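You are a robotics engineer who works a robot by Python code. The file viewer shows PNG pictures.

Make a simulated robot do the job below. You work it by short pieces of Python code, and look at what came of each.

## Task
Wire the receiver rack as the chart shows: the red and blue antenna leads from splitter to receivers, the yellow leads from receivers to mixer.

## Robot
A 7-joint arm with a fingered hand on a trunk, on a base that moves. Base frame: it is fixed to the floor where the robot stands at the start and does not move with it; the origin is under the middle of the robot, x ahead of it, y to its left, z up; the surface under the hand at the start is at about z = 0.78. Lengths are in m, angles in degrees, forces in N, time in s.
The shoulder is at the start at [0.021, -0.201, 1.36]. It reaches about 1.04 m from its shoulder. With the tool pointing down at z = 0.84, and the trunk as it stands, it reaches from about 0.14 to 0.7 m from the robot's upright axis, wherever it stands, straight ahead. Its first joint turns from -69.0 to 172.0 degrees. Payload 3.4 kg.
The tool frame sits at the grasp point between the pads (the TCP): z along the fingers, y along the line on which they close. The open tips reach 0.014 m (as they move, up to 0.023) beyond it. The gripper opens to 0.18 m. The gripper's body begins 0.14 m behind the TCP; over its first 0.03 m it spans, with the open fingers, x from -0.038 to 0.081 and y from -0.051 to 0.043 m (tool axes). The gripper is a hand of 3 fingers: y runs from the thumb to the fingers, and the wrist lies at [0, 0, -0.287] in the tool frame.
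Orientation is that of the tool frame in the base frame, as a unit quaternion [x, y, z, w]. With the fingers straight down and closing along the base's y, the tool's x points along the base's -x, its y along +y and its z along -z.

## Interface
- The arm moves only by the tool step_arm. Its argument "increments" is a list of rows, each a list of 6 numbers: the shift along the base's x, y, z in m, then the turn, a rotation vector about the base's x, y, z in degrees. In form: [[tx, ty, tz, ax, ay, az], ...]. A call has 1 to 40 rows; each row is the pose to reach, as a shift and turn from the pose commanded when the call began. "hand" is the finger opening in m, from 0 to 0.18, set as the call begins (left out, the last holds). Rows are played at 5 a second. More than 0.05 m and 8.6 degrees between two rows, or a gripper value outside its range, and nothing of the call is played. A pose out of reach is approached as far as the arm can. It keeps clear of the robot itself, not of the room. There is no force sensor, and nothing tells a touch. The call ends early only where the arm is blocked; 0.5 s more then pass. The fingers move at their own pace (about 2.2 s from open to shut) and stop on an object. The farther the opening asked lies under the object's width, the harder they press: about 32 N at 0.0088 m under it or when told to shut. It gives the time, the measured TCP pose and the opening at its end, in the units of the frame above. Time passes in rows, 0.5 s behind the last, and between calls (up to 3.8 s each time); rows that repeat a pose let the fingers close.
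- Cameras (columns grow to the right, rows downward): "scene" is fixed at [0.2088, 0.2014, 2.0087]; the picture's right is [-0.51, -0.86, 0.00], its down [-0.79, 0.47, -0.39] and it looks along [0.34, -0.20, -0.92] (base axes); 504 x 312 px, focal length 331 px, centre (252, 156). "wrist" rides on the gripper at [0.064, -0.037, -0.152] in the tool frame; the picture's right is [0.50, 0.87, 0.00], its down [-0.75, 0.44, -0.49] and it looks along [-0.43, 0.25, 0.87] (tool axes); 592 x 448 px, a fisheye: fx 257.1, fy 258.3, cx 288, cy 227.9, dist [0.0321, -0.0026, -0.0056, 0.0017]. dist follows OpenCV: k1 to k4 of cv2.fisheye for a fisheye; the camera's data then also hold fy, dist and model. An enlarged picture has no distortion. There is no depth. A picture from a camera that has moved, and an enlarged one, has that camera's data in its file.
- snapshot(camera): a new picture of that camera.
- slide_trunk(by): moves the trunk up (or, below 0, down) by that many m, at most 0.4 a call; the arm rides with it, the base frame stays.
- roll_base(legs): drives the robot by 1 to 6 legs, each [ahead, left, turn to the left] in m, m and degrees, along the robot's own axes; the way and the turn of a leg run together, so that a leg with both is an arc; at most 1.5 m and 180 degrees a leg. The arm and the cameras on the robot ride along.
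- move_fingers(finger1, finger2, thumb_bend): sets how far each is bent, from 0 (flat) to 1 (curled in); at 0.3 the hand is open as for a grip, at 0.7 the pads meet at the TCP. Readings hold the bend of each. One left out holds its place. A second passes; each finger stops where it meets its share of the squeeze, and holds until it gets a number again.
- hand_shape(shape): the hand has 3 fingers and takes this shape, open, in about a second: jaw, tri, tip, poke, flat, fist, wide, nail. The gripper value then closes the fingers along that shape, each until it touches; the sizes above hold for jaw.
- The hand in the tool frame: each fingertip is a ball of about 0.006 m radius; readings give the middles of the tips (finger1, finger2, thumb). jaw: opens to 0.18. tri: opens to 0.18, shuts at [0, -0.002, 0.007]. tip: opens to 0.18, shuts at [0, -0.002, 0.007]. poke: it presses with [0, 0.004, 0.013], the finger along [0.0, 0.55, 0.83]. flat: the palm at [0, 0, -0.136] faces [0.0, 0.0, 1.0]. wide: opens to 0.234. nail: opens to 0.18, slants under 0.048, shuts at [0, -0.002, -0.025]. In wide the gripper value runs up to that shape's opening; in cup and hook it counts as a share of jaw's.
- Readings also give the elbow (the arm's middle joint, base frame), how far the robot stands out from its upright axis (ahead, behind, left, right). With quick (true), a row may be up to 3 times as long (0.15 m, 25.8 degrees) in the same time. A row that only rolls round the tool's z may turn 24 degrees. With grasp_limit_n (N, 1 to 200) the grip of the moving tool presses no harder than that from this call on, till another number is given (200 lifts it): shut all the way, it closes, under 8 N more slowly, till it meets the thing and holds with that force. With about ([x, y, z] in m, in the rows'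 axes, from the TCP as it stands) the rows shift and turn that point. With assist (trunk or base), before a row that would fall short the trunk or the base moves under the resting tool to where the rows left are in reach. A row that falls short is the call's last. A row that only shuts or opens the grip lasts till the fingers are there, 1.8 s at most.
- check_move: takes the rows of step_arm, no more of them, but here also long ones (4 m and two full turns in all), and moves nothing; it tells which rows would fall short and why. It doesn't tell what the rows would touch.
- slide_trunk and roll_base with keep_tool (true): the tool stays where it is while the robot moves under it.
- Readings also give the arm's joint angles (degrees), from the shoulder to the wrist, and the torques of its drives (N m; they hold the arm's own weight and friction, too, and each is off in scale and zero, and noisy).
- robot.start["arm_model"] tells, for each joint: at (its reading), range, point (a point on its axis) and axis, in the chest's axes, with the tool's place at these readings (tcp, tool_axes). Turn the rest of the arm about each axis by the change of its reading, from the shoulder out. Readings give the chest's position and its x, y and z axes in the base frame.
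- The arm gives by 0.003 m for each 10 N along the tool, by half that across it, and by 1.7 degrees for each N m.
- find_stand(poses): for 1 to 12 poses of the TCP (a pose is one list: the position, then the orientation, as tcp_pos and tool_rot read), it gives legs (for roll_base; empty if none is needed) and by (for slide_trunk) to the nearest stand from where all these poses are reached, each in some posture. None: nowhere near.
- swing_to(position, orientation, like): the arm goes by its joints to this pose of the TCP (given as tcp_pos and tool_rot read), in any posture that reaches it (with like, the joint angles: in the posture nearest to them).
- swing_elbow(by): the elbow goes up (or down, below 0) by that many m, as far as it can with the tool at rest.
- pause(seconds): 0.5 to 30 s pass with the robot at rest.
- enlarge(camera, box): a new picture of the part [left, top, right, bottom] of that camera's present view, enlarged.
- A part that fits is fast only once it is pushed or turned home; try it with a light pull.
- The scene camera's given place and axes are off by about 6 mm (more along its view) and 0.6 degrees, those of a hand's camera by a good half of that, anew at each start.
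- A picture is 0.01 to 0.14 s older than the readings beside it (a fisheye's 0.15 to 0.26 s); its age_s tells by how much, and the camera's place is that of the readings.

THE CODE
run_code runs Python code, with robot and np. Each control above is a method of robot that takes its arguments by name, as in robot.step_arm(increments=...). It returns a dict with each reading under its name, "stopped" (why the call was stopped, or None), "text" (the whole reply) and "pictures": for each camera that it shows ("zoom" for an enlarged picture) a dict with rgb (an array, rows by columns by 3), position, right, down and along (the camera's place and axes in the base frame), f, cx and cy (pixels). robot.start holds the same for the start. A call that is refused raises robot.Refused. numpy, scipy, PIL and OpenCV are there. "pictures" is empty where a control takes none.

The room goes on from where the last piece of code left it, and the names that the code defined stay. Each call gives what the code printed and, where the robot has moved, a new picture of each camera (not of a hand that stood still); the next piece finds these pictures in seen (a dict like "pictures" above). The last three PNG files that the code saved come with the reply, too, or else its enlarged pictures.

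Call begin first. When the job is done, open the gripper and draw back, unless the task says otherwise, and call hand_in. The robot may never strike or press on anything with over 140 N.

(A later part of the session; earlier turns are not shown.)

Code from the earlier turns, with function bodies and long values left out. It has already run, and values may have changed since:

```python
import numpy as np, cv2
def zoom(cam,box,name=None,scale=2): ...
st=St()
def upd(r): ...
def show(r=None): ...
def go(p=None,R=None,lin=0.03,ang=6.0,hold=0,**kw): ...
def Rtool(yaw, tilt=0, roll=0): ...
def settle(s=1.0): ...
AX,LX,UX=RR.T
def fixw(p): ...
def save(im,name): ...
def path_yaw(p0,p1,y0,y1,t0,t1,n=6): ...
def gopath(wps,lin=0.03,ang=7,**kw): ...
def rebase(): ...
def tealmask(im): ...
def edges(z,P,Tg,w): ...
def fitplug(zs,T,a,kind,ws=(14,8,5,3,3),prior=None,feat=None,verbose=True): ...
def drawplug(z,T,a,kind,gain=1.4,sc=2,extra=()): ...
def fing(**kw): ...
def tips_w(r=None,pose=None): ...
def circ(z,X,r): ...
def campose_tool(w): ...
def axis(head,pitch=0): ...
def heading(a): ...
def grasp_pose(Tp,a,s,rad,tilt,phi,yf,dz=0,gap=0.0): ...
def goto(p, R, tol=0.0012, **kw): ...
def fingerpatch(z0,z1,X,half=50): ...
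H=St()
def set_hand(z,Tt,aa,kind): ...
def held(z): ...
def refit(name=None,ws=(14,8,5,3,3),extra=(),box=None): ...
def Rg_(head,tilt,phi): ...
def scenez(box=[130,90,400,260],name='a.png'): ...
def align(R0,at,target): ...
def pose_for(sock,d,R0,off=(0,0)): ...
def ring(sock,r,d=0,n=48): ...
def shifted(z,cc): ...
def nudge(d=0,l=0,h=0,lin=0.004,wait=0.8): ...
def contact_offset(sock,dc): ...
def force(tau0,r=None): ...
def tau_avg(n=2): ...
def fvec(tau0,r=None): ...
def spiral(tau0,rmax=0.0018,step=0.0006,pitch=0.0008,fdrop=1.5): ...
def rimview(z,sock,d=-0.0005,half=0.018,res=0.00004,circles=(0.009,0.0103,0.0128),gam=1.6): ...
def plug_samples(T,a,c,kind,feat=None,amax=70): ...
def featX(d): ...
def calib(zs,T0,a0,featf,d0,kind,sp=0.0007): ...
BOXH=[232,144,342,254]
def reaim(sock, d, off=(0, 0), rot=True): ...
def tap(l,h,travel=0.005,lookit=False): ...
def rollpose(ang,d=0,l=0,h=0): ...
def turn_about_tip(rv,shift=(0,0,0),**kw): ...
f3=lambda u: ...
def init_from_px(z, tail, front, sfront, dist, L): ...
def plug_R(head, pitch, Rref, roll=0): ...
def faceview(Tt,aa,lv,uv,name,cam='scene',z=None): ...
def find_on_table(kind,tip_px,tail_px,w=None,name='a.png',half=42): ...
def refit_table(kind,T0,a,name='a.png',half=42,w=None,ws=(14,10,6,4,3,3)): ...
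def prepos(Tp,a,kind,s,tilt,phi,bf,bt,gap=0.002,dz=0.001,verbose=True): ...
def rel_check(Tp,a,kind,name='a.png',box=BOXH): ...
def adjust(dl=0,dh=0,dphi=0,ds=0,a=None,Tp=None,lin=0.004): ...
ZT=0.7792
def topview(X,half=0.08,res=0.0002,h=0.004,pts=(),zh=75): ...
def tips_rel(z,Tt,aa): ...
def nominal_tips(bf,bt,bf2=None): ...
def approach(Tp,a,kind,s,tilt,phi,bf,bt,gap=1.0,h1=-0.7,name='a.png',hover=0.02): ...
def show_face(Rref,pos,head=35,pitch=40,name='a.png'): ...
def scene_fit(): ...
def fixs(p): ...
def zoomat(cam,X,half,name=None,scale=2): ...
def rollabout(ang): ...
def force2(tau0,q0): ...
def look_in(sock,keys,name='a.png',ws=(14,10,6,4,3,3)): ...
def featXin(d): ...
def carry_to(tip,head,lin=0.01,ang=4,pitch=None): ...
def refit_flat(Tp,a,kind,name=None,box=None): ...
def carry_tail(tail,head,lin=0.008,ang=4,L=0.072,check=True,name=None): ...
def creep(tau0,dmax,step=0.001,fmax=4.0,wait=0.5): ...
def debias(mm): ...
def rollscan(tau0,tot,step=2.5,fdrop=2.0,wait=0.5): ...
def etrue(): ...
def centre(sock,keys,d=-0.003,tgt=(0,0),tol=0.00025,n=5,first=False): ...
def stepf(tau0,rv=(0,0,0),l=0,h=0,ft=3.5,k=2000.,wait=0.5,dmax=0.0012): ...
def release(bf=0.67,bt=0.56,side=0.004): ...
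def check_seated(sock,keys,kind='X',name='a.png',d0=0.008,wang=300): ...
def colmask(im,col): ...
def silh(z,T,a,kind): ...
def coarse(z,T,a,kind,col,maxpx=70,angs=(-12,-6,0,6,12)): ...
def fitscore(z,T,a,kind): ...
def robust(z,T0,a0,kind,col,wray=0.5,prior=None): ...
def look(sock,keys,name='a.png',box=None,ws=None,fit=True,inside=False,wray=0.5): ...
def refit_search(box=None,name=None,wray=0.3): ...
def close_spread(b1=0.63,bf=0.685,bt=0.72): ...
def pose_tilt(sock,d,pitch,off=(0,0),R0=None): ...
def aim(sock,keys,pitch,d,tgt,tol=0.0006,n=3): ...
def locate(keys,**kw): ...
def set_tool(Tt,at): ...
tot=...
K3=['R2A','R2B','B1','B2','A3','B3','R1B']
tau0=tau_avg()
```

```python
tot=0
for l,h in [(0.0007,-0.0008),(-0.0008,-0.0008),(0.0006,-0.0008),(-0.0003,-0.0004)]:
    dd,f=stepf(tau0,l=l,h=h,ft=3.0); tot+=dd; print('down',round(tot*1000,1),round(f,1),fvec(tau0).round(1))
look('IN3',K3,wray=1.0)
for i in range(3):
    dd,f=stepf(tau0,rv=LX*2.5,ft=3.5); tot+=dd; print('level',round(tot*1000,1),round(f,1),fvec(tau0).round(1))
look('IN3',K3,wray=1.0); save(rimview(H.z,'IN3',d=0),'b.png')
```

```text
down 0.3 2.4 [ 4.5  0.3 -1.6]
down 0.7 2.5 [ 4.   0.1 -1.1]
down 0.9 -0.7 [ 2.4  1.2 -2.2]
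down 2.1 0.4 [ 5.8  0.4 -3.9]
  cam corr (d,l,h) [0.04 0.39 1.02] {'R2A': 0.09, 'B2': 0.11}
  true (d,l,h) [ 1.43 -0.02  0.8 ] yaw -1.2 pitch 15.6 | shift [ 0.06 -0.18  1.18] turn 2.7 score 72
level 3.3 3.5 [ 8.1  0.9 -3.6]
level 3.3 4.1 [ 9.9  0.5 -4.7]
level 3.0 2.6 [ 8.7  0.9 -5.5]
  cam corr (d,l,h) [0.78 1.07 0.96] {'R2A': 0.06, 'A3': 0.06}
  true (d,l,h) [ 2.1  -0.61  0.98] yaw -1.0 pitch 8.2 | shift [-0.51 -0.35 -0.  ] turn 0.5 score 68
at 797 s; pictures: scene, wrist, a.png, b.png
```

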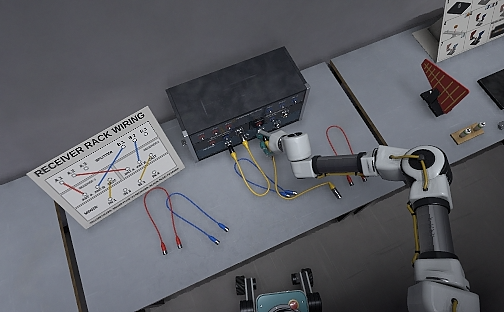

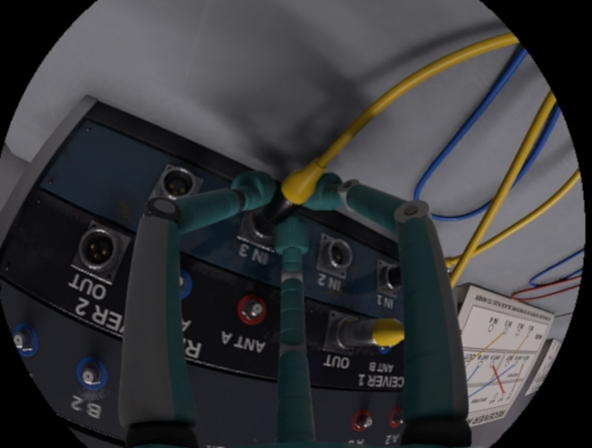

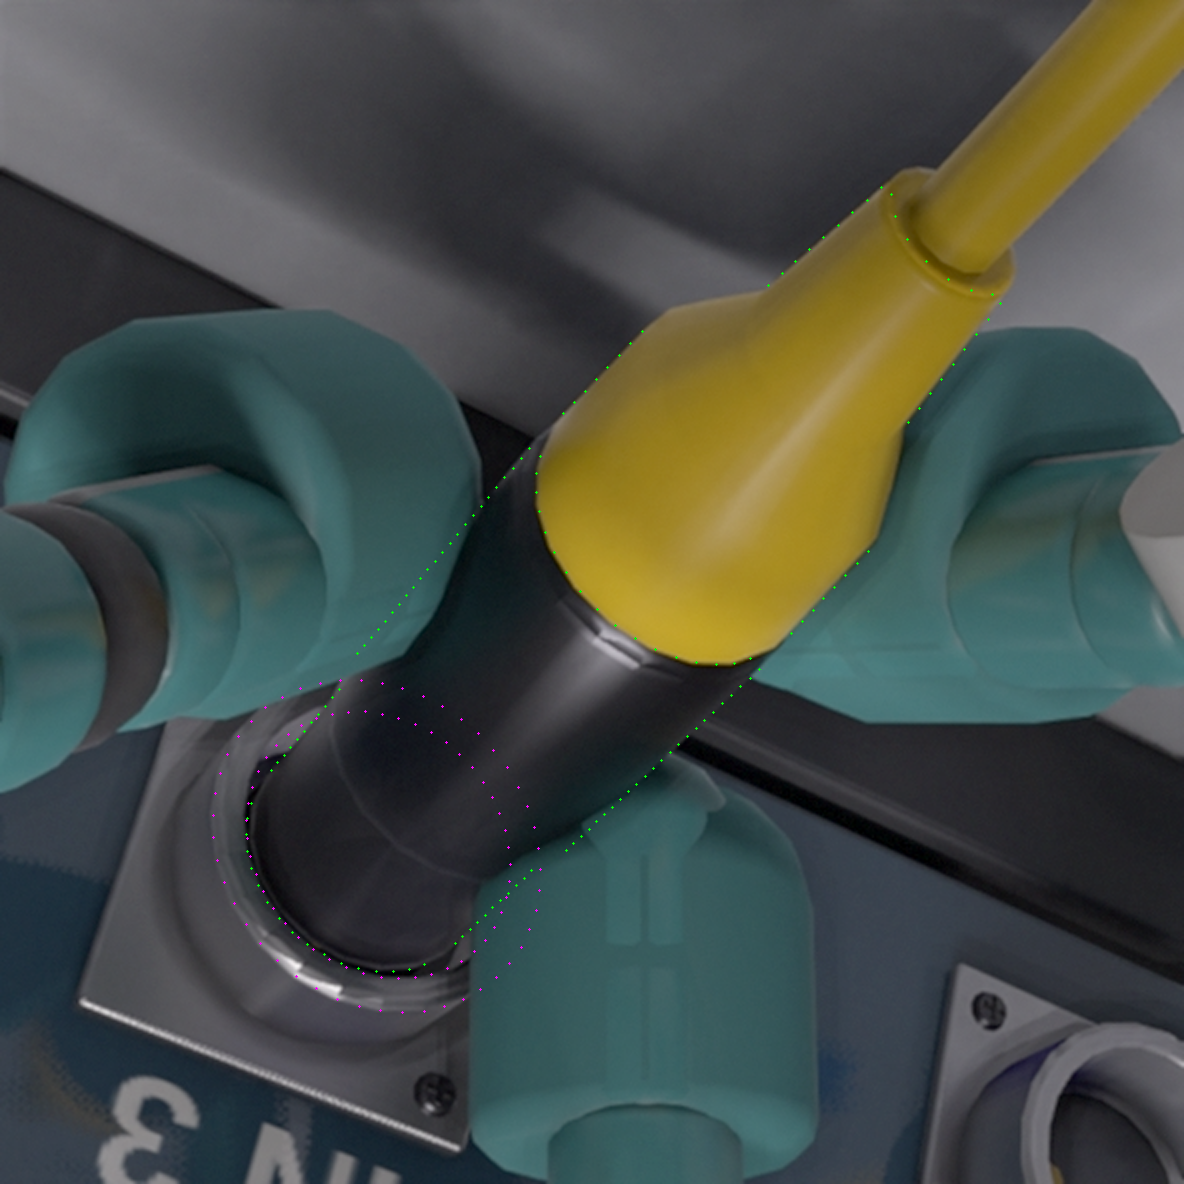

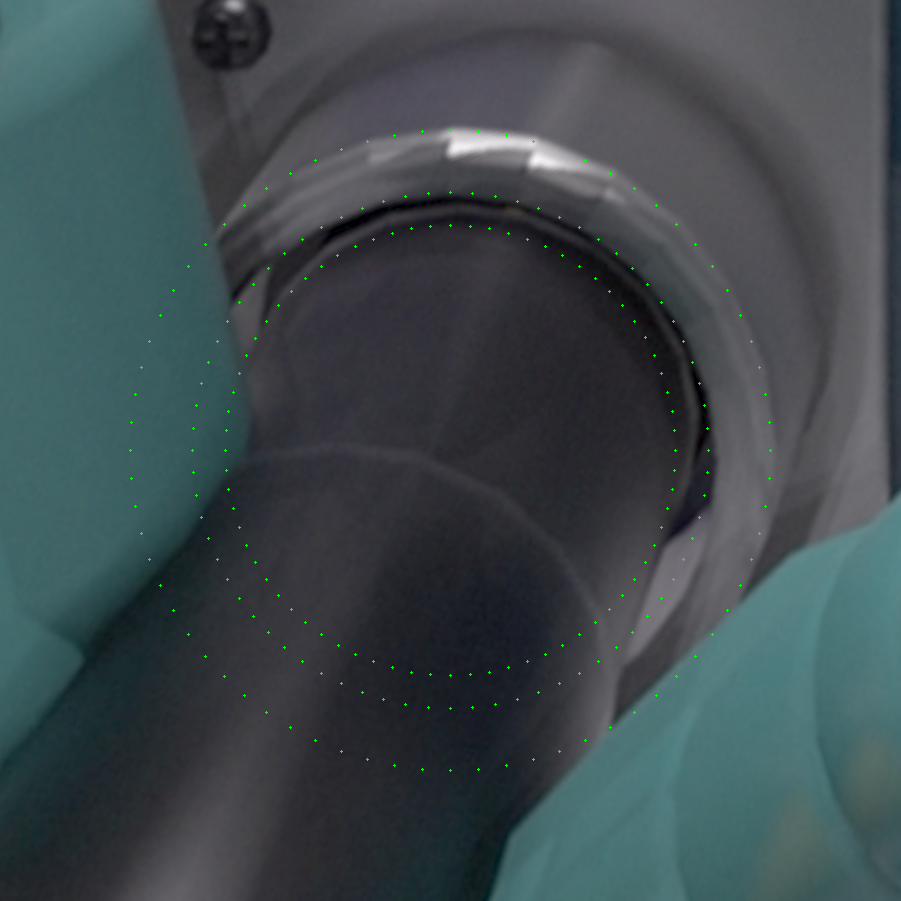

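```python
for i in range(3):
    dd,f=stepf(tau0,rv=LX*2.3+UX*0.3,h=-0.0002,ft=3.5); tot+=dd; print('level',round(tot*1000,1),round(f,1),fvec(tau0).round(1))
look('IN3',K3,wray=1.0,inside=True); save(rimview(H.z,'IN3',d=0),'b.png')
```

```text
level 3.4 1.1 [ 7.6  0.4 -6.2]
level 4.6 1.2 [ 7.7  0.9 -7. ]
level 5.8 0.5 [ 5.5  0.6 -5.8]
  cam corr (d,l,h) [ 1.04 -0.43 -0.01] {'R2A': 0.09, 'R1B': 0.1}
  true (d,l,h) [ 7.04 -0.56  1.  ] yaw -0.9 pitch 3.1 | shift [ 0.76 -0.44  0.82] turn 1.8 score 49
at 801 s; pictures: scene, wrist, a.png, b.png
```

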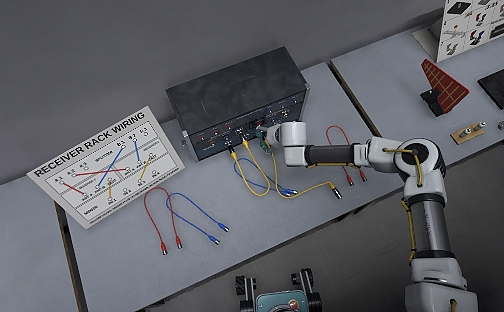

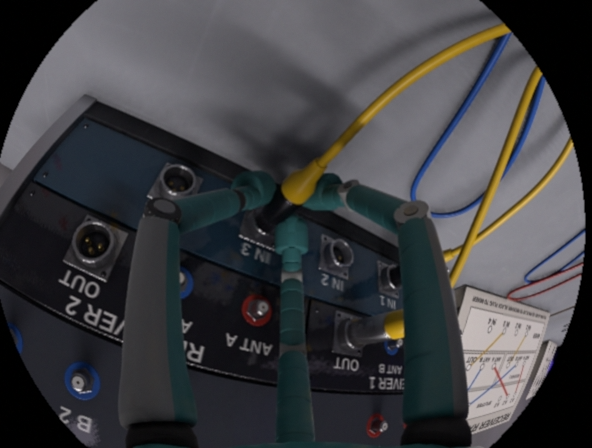

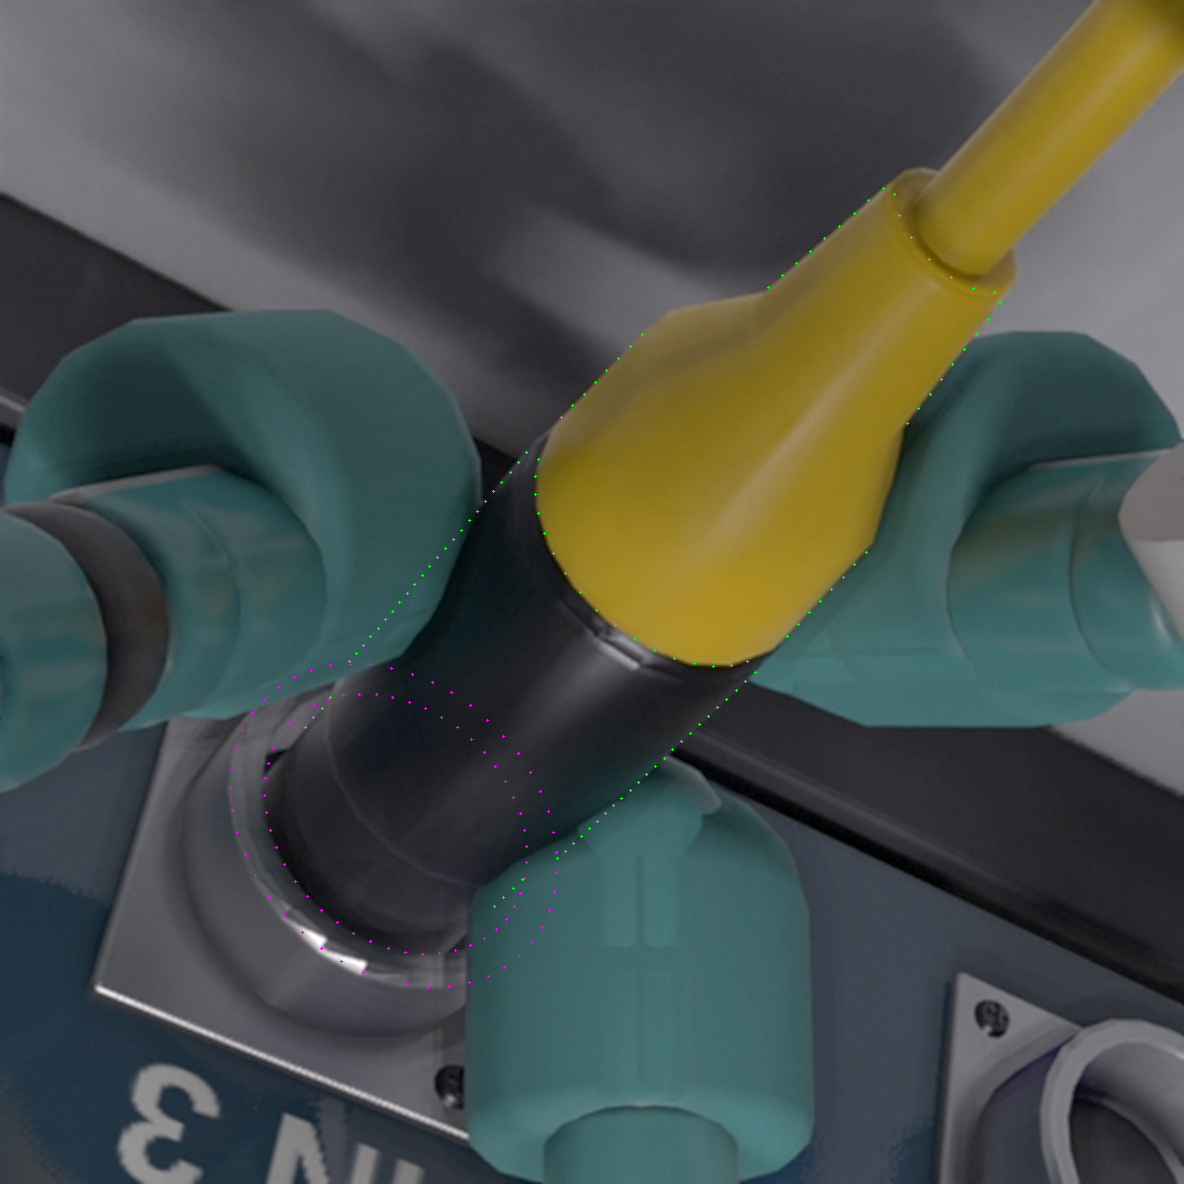

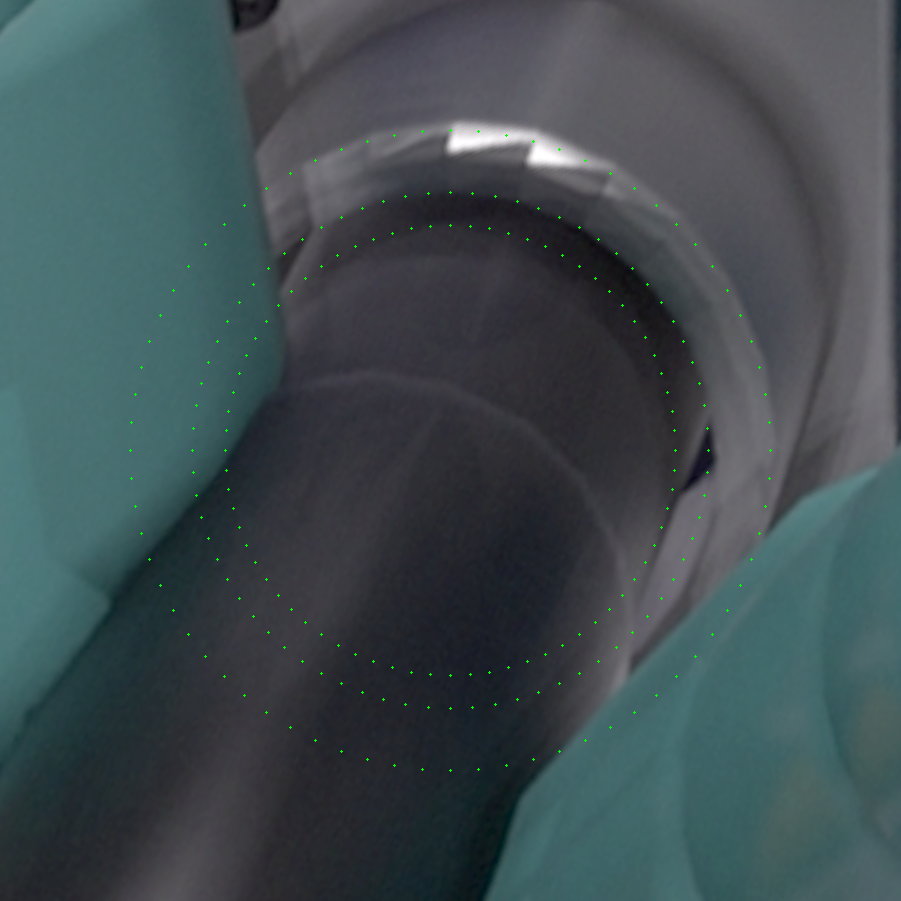

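```python
def push_home(tau0,fmax=13,n=14,step=0.001):
    out=[]
    for i in range(n):
        nudge(d=step,wait=0.5); f=force(tau0); fv=fvec(tau0); out.append((round(f,1),round(fv[0],1)))
        if f>fmax or fv[0]>fmax*1.6: break
    print('  push',[(float(a),float(b)) for a,b in out]); return (i+1)*step
def pull_test(tau0,fmin=-4.5,n=16,step=0.001):
    out=[]
    for i in range(n):
        nudge(d=-step,wait=0.5); f=force(tau0); out.append(round(f,1))
        if f<fmin: break
    print('  pull',out); show(); return (i+1)*step
turn_about_tip(LX*1.0,shift=(0,0,0.0008),ang=3)
push_home(tau0); look('IN3',K3,None,wray=1.0,inside=True)
pull_test(tau0); look('IN3',K3,wray=1.0,inside=True)
```

```text
push [(0.9, 6.0), (2.7, 8.1), (3.5, 10.1), (5.0, 10.3), (6.2, 13.2), (8.6, 15.6), (9.0, 15.3), (9.0, 17.0), (8.1, 12.2), (8.2, 11.0), (8.0, 12.2), (9.2, 13.1), (8.7, 15.3), (9.9, 15.5)]
  cam corr (d,l,h) [0.54 0.74 0.64] {'R2A': 0.06, 'R2B': 0.05}
  true (d,l,h) [13.79 -0.95  1.13] yaw -3.5 pitch 7.2 | shift [-3.4  -0.49  2.79] turn 6.6 score 38
  pull [9.8, 7.8, 7.2, 6.1, 7.1, 6.4, 4.7, 2.5, 1.8, 1.7, 0.4, 0.0, -0.6, -0.6, -1.5, -2.1]
t 832.6 pos [ 0.6765 -0.1229  0.8319] dp [ 3.1561  0.0285 -0.0682] drot [-0.07 -0.26  0.26] gap 0.0132 stop None 
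  q [86.4, 18.1, -123.8, 84.0, 63.0, -34.7, -24.6] tau [23.37, -0.15, 6.32, 0.84, -0.37, -0.11, 0.09]
  cam corr (d,l,h) [-0.75  0.57  0.85] {'R2A': 0.04, 'R1B': 0.04}
  true (d,l,h) [ 7.06 -1.42  2.99] yaw -1.1 pitch 2.0 | shift [ 2.63 -0.58  0.  ] turn 6.4 score 37
at 833 s; pictures: scene, wrist, a.png
```

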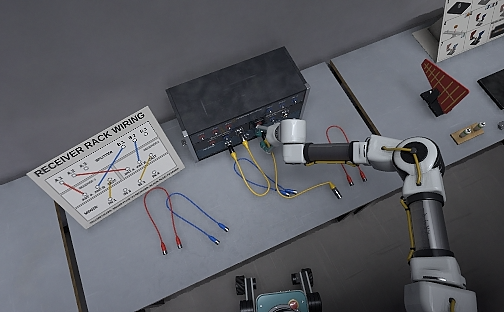

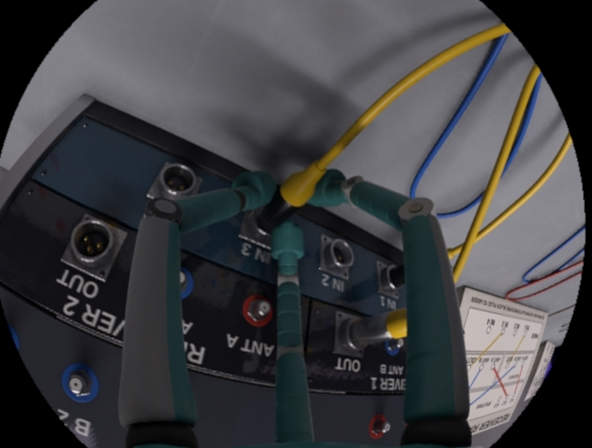

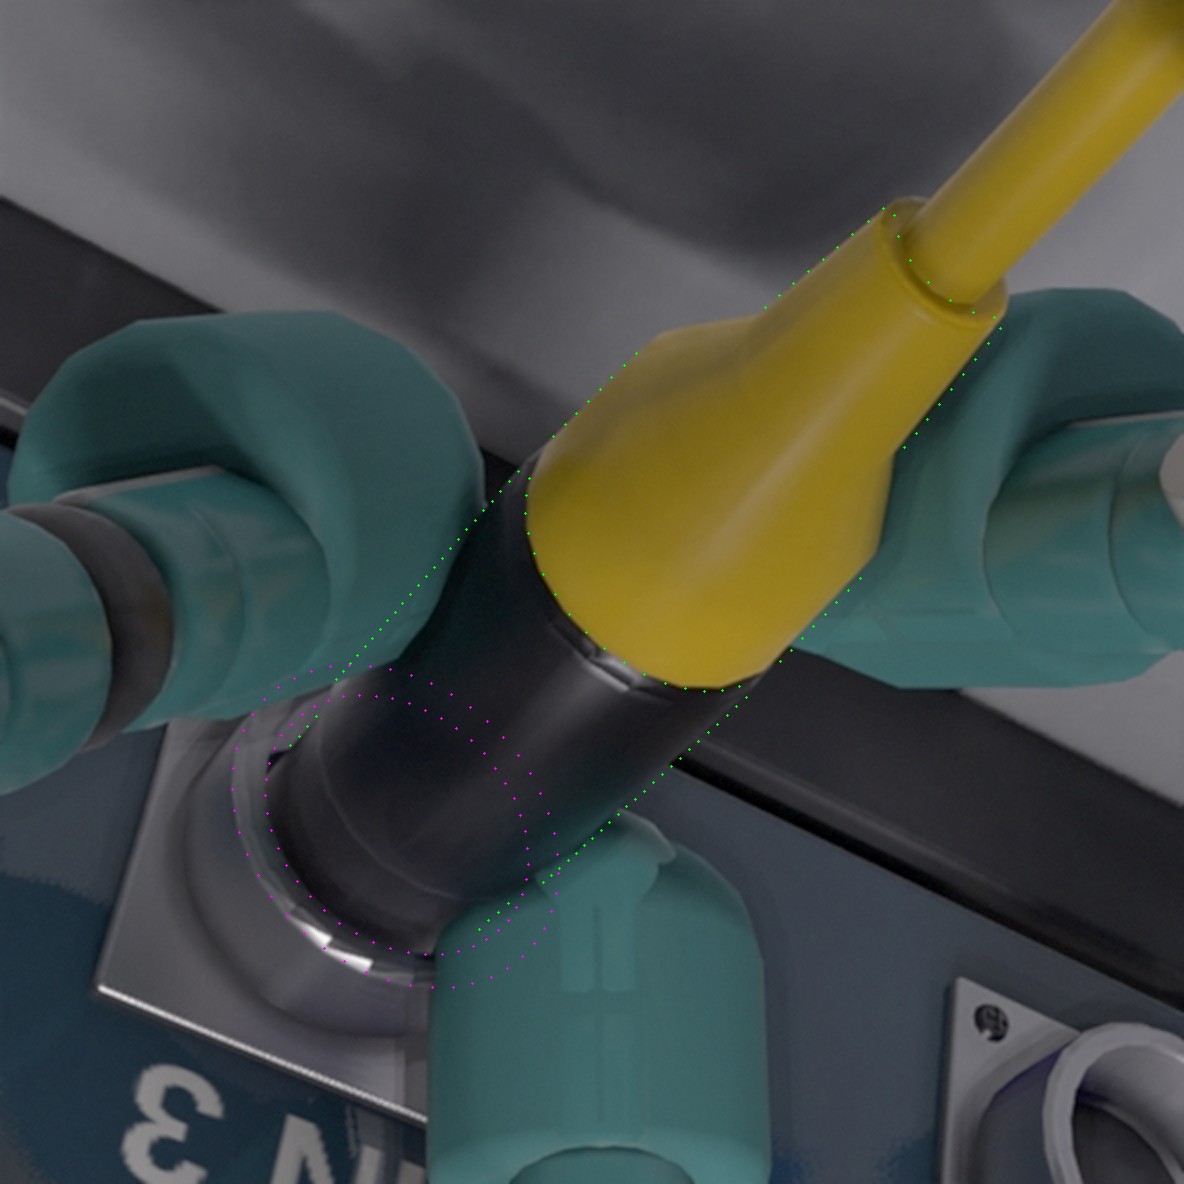

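```python
nudge(d=0.003,wait=0.5)
fing(finger1=0.66,finger2=0.67,thumb_bend=0.56)
tl=st.R.apply([0,1,0]); tz=st.R.apply([0,0,1])
go(st.p+tl*0.003-AX*0.003,lin=0.004); go(st.p-tz*0.03-AX*0.005,lin=0.008); go(st.p-tz*0.02-AX*0.02+[0,0,0.02],lin=0.015); settle(0.8); show()
check_seated('IN3',K3)
scenez([190,100,420,240],'b.png')
```

```text
bend [0.66, 0.67, 0.56] gap 0.0333 tips [[13.1, 8.1, 7.8], [-11.0, 6.1, 7.3], [0.1, -37.6, 7.1]]
t 839.1 pos [ 0.6268 -0.1188  0.8987] dp [0.1843 1.7891 1.6814] drot [-0.05 -0.12  0.15] gap 0.0332 stop None 
  q [92.6, 26.1, -122.5, 100.0, 59.3, -41.1, -18.8] tau [21.51, -1.05, 7.14, -1.18, -0.96, 0.15, 0.08]
  seated fit (d,l,h) [ 8.14 -0.39  0.  ] yaw/pitch [-0.3 -0. ]
at 839 s; pictures: scene, wrist, a.png, b.png
```

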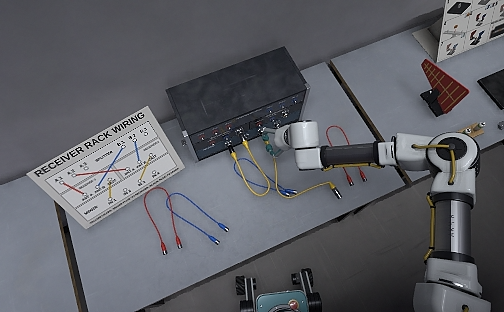

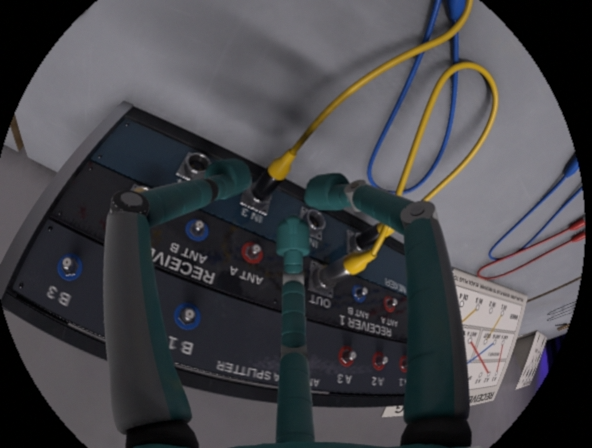

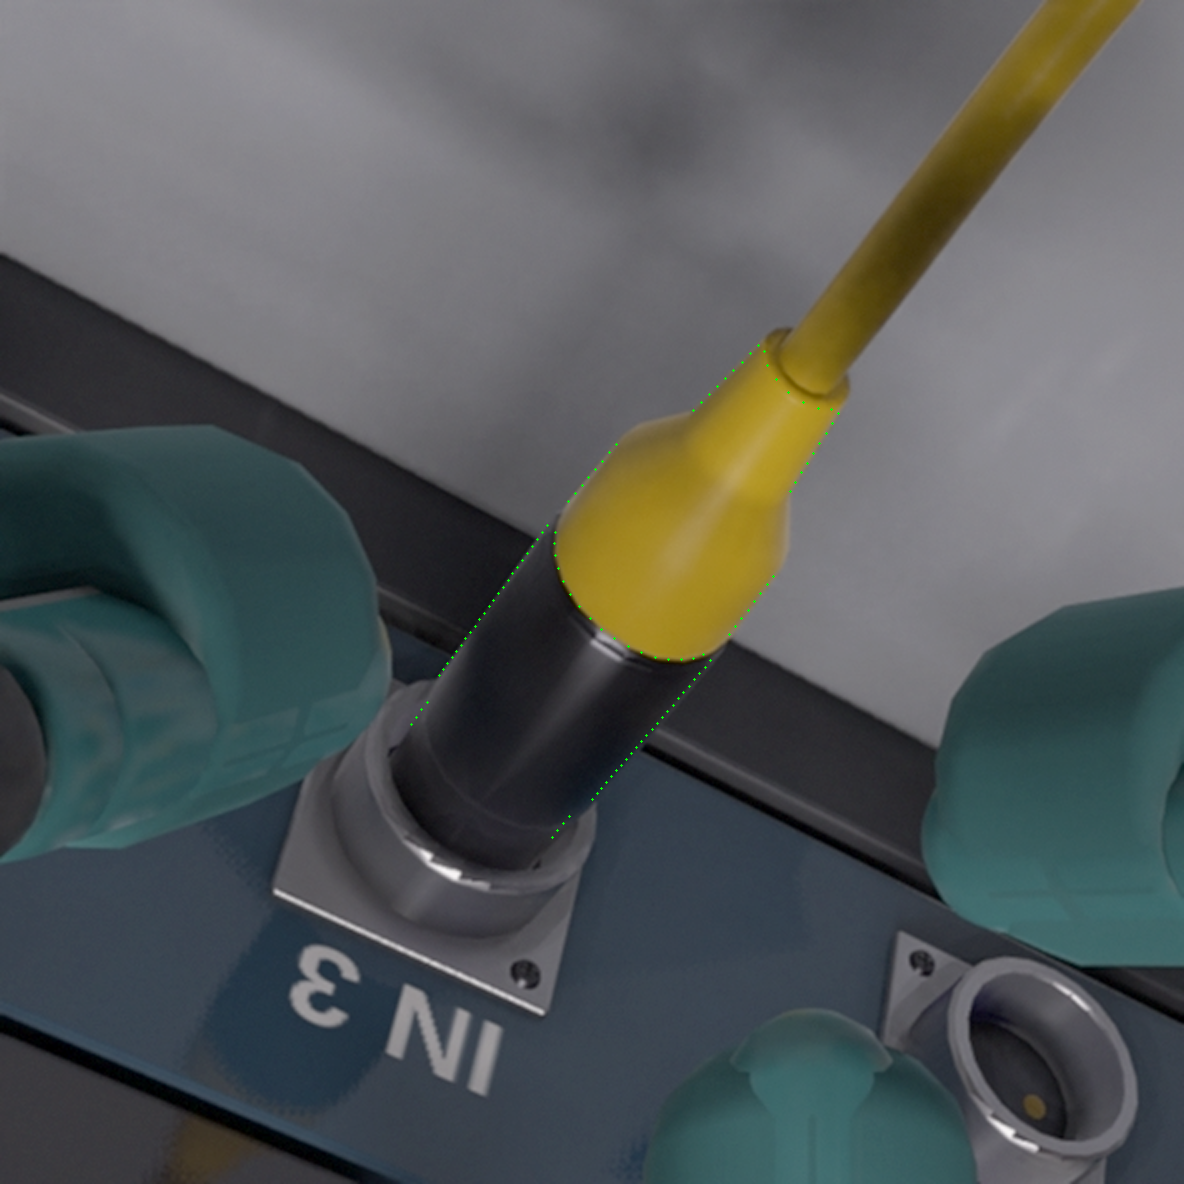

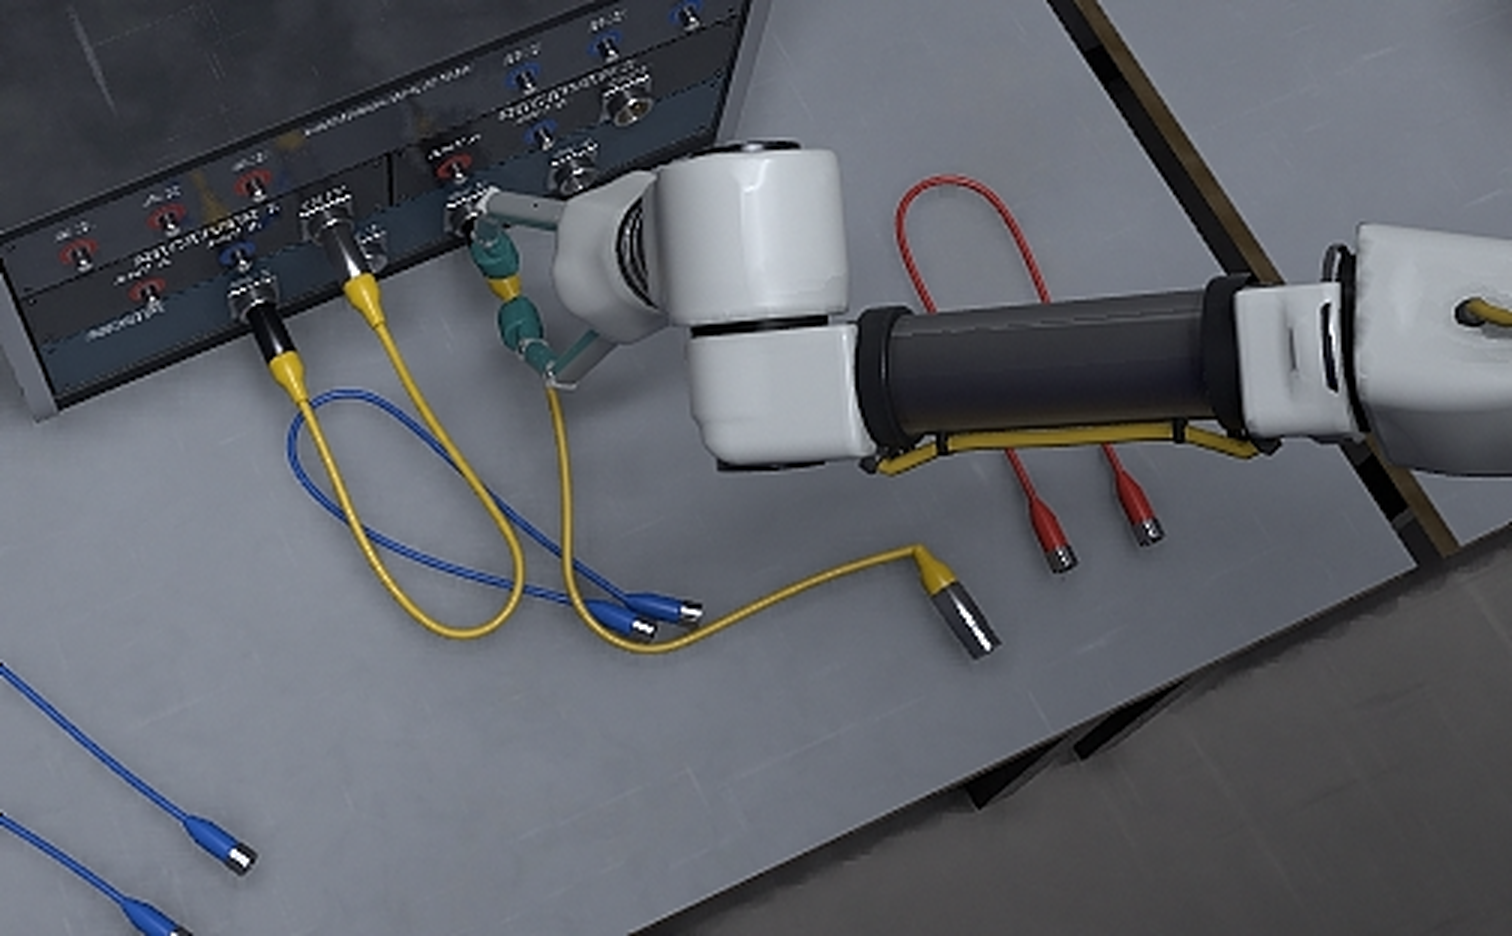

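```python
fing(finger1=0.62,finger2=0.62,thumb_bend=0.52)
r=gopath([(np.array([0.57,-0.15,0.94]),Rtool(-8,15))]+path_yaw([0.57,-0.15,0.94],[0.36,-0.25,0.88],-8,-180,15,15,n=10),ang=8); settle(0.8); show(); rebase()
if r: save(topview([0.36,-0.25,ZT],half=0.1,res=0.00025,zh=100),'a.png')
```

```text
bend [0.62, 0.62, 0.52] gap 0.0476 tips [[20.7, 13.1, 7.4], [-20.6, 12.4, 7.0], [-0.3, -46.7, 7.1]]
t 847.9 pos [ 0.3615 -0.2494  0.8823] dp [1.5 0.6 2.3] drot [0.13 0.4  0.1 ] gap 0.0476 stop None 
  q [95.1, 42.2, -118.8, 108.2, 95.3, -76.4, 128.0] tau [19.64, -1.26, 7.01, -0.27, -0.7, -0.11, 0.09]
at 848 s; pictures: scene, wrist, a.png
```

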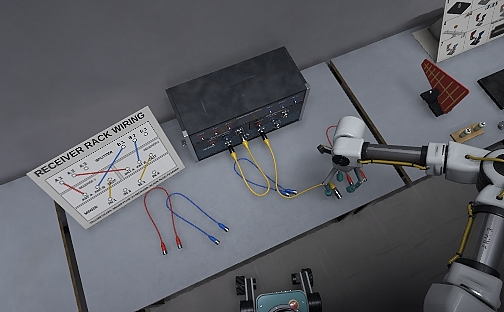

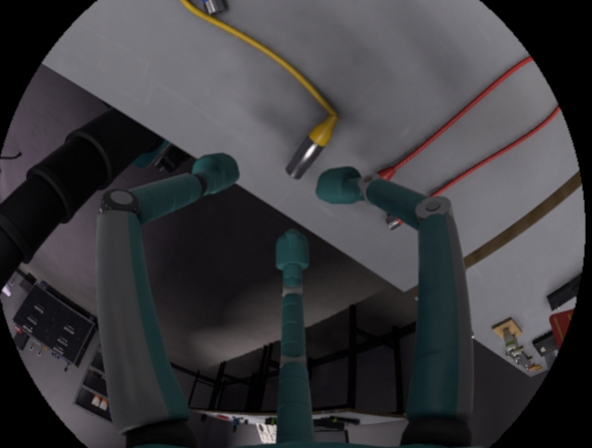

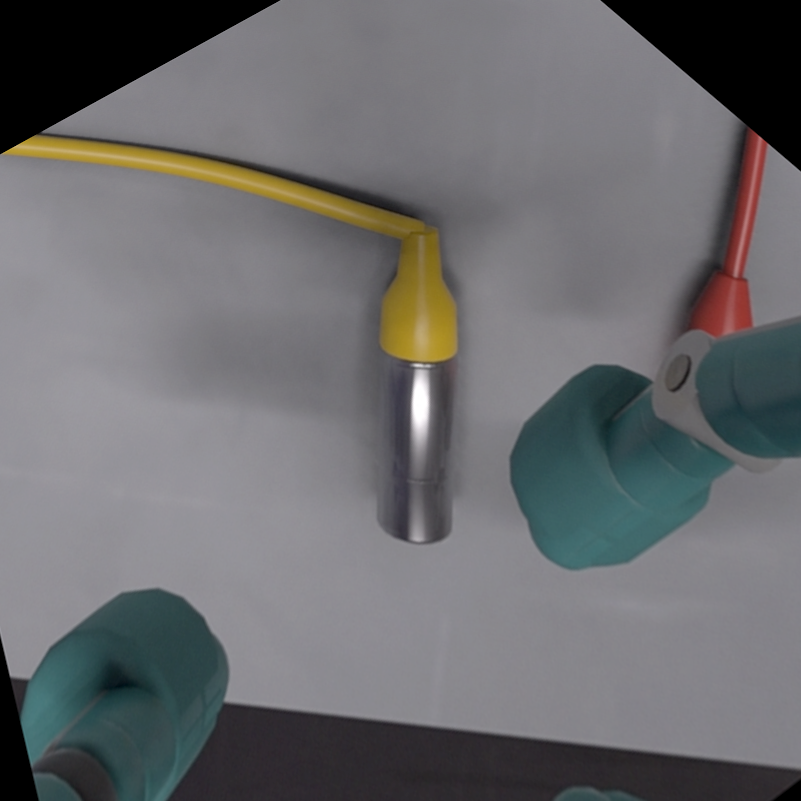

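```python
Tp,a=refit_table('X',np.array([0.332,-0.2535,ZT+0.0093]),axis(179),name=None,ws=(30,20,14,10,6,4,3,3))
fing(finger1=0.67,finger2=0.67,thumb_bend=0.585)
Tp,a=approach(Tp,a,'X',s=31,tilt=20,phi=6,bf=0.67,bt=0.585,h1=0.6,name=None); show()
Tp,a=refit_flat(Tp,a,'X',None)
rel_=tips_rel(fixw(zoom('wrist',BOXH)),Tp,a)
if 14<rel_[0,1]<19 and abs(rel_[0,2])<2.5 and 28<rel_[2,0]<34:
    close_spread(); refit_search()
    go(st.p+[0,0,0.008],lin=0.003); settle(0.6); z,Tt,aa=refit_search(name='a.png'); print(tips_rel(z,Tt,aa).round(1))
```

```text
fit tip [ 0.3323 -0.2526  0.7886] head 178.8 pitch -0.3 n 130 med 0.2 sd [0.19 0.06 0.27 0.04 0.13]
bend [0.67, 0.67, 0.58] gap 0.0269 tips [[11.7, 6.4, 7.2], [-11.8, 7.8, 7.4], [-0.3, -33.6, 6.6]]
fit tip [ 0.3327 -0.2533  0.7877] head 179.0 pitch -0.2 n 135 med 0.4 sd [0.17 0.05 0.14 0.03 0.07]
  tips (s,l,h) [[43.9, 19.7, 4.1], [22.3, 18.9, 11.8], [33.1, -19.9, 3.6]] head 179.0 z 0.7876
  tips (s,l,h) [[41.4, 16.6, 0.7], [19.8, 15.8, 8.4], [30.6, -23.1, 0.2]] head 179.0 z 0.7887
t 853.8 pos [ 0.3645 -0.2615  0.7978] dp [ 0.5368  0.3169 -0.8006] drot [-0.45 -0.22  0.08] gap 0.0269 stop None 
  q [87.0, 33.2, -122.7, 96.7, 91.0, -75.3, 130.4] tau [20.78, -0.17, 6.24, -0.53, -0.6, -0.28, 0.06]
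fit tip [ 0.3318 -0.252   0.7887] head 179.0 pitch -0.2 n 127 med 0.22 sd [0.2  0.05 0.15 0.03 0.07]
[[41.6, 16.4, 0.5], [19.5, 16.9, 8.5], [30.6, -23.9, 0.8]]
bend [0.68, 0.67, 0.63] gap 0.0158 tips [[10.8, 6.5, 5.9], [-11.8, 5.9, 8.1], [0.8, -23.2, 7.1]]
bend [0.67, 0.69, 0.67] gap 0.0125 tips [[9.8, 6.9, 7.9], [-7.1, 6.8, 5.7], [-0.3, -18.8, 9.6]]
  settled after 0 [0.67, 0.69, 0.67] [[9.8, 6.9, 7.9], [-7.1, 6.8, 5.7], [-0.3, -18.8, 9.6]]
  score 77 in tool: tip [-26.9  -4.1  20.9] axis [-0.934  0.076  0.35 ] moved [1.  5.9 0.6] turned 4.4
  score 77 in tool: tip [-27.1  -3.6  21.5] axis [-0.933  0.104  0.343] moved [-0.2  0.4  0.6] turned 1.6
[[ 38.   14.    1.9]
 [ 23.6  11.9  10.1]
 [ 31.  -13.1  -0.8]]
at 859 s; pictures: scene, wrist, a.png
```

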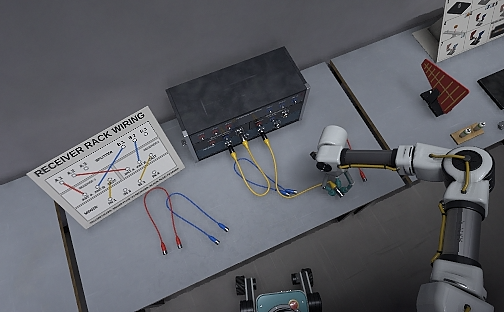

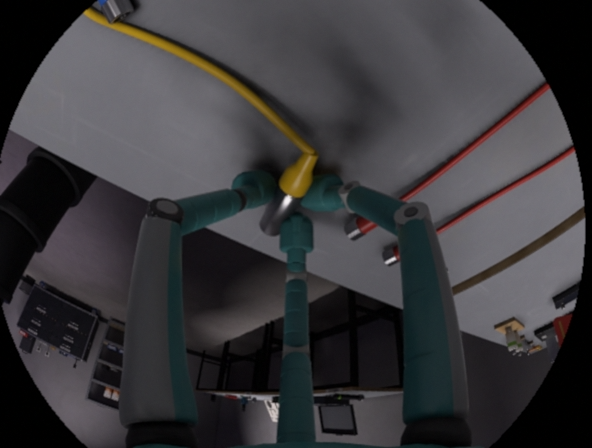

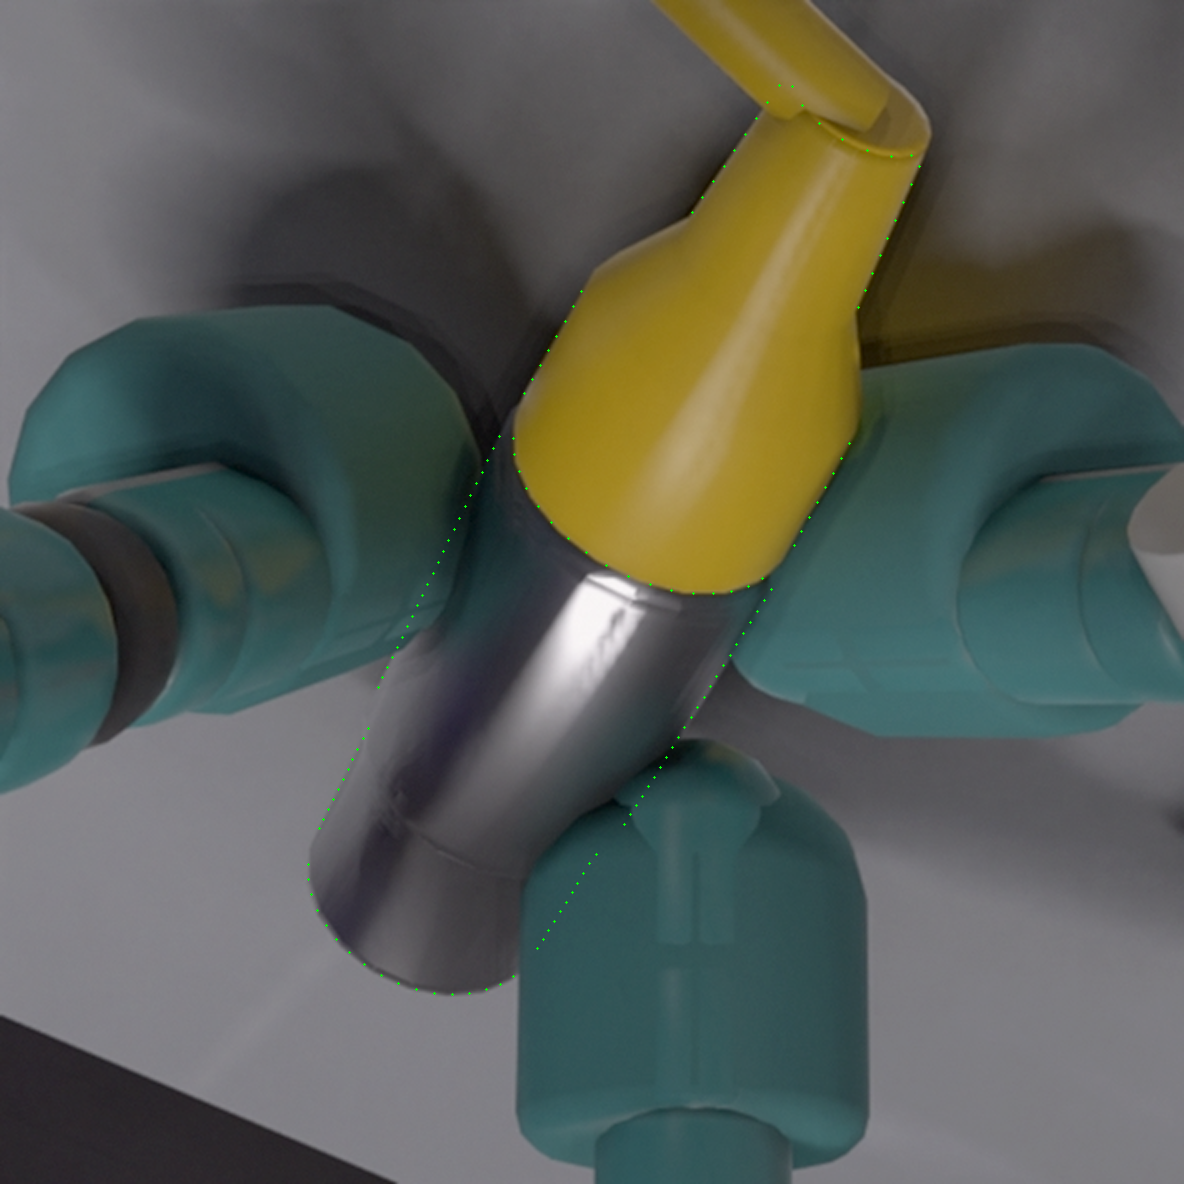

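```python
for tl,hd in [([0.405,-0.255,0.83],-165),([0.425,-0.26,0.865],-130),([0.47,-0.275,0.89],-90),([0.53,-0.265,0.895],-50),([0.575,-0.222,0.89],-8)]:
    if not carry_tail(tl,hd,name='a.png'): break
scenez([190,100,420,240],'b.png')
```

```text
score 80 in tool: tip [-27.3  -3.5  21.6] axis [-0.937  0.108  0.333] moved [-0.2  0.1  0.1] turned 0.7
  bend [0.67, 0.69, 0.67] 0.0125 q [  91.   35. -122.  102.   90.  -79.  123.]
  score 67 in tool: tip [-27.4  -3.5  21.7] axis [-0.939  0.109  0.326] moved [-0.1  0.1  0.1] turned 0.4
  bend [0.67, 0.69, 0.67] 0.0125 q [  95.   34. -125.  106.   80.  -78.   96.]
  score 77 in tool: tip [-27.4  -3.6  21.3] axis [-0.941  0.106  0.321] moved [ 0.1 -0.1 -0.4] turned 0.4
  bend [0.67, 0.69, 0.67] 0.0125 q [  94.   37. -123.  105.   66.  -72.   59.]
  score 75 in tool: tip [-27.8  -3.6  21.9] axis [-0.944  0.101  0.315] moved [-0.4 -0.   0.6] turned 0.5
  bend [0.67, 0.69, 0.67] 0.0125 q [  93.   34. -123.   98.   62.  -56.   20.]
  score 68 in tool: tip [-28.3  -3.7  22.6] axis [-0.946  0.098  0.309] moved [-0.5 -0.   0.6] turned 0.4
  bend [0.67, 0.69, 0.67] 0.0125 q [  91.   29. -123.   91.   73.  -42.  -27.]
at 873 s; pictures: scene, wrist, a.png, b.png
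```

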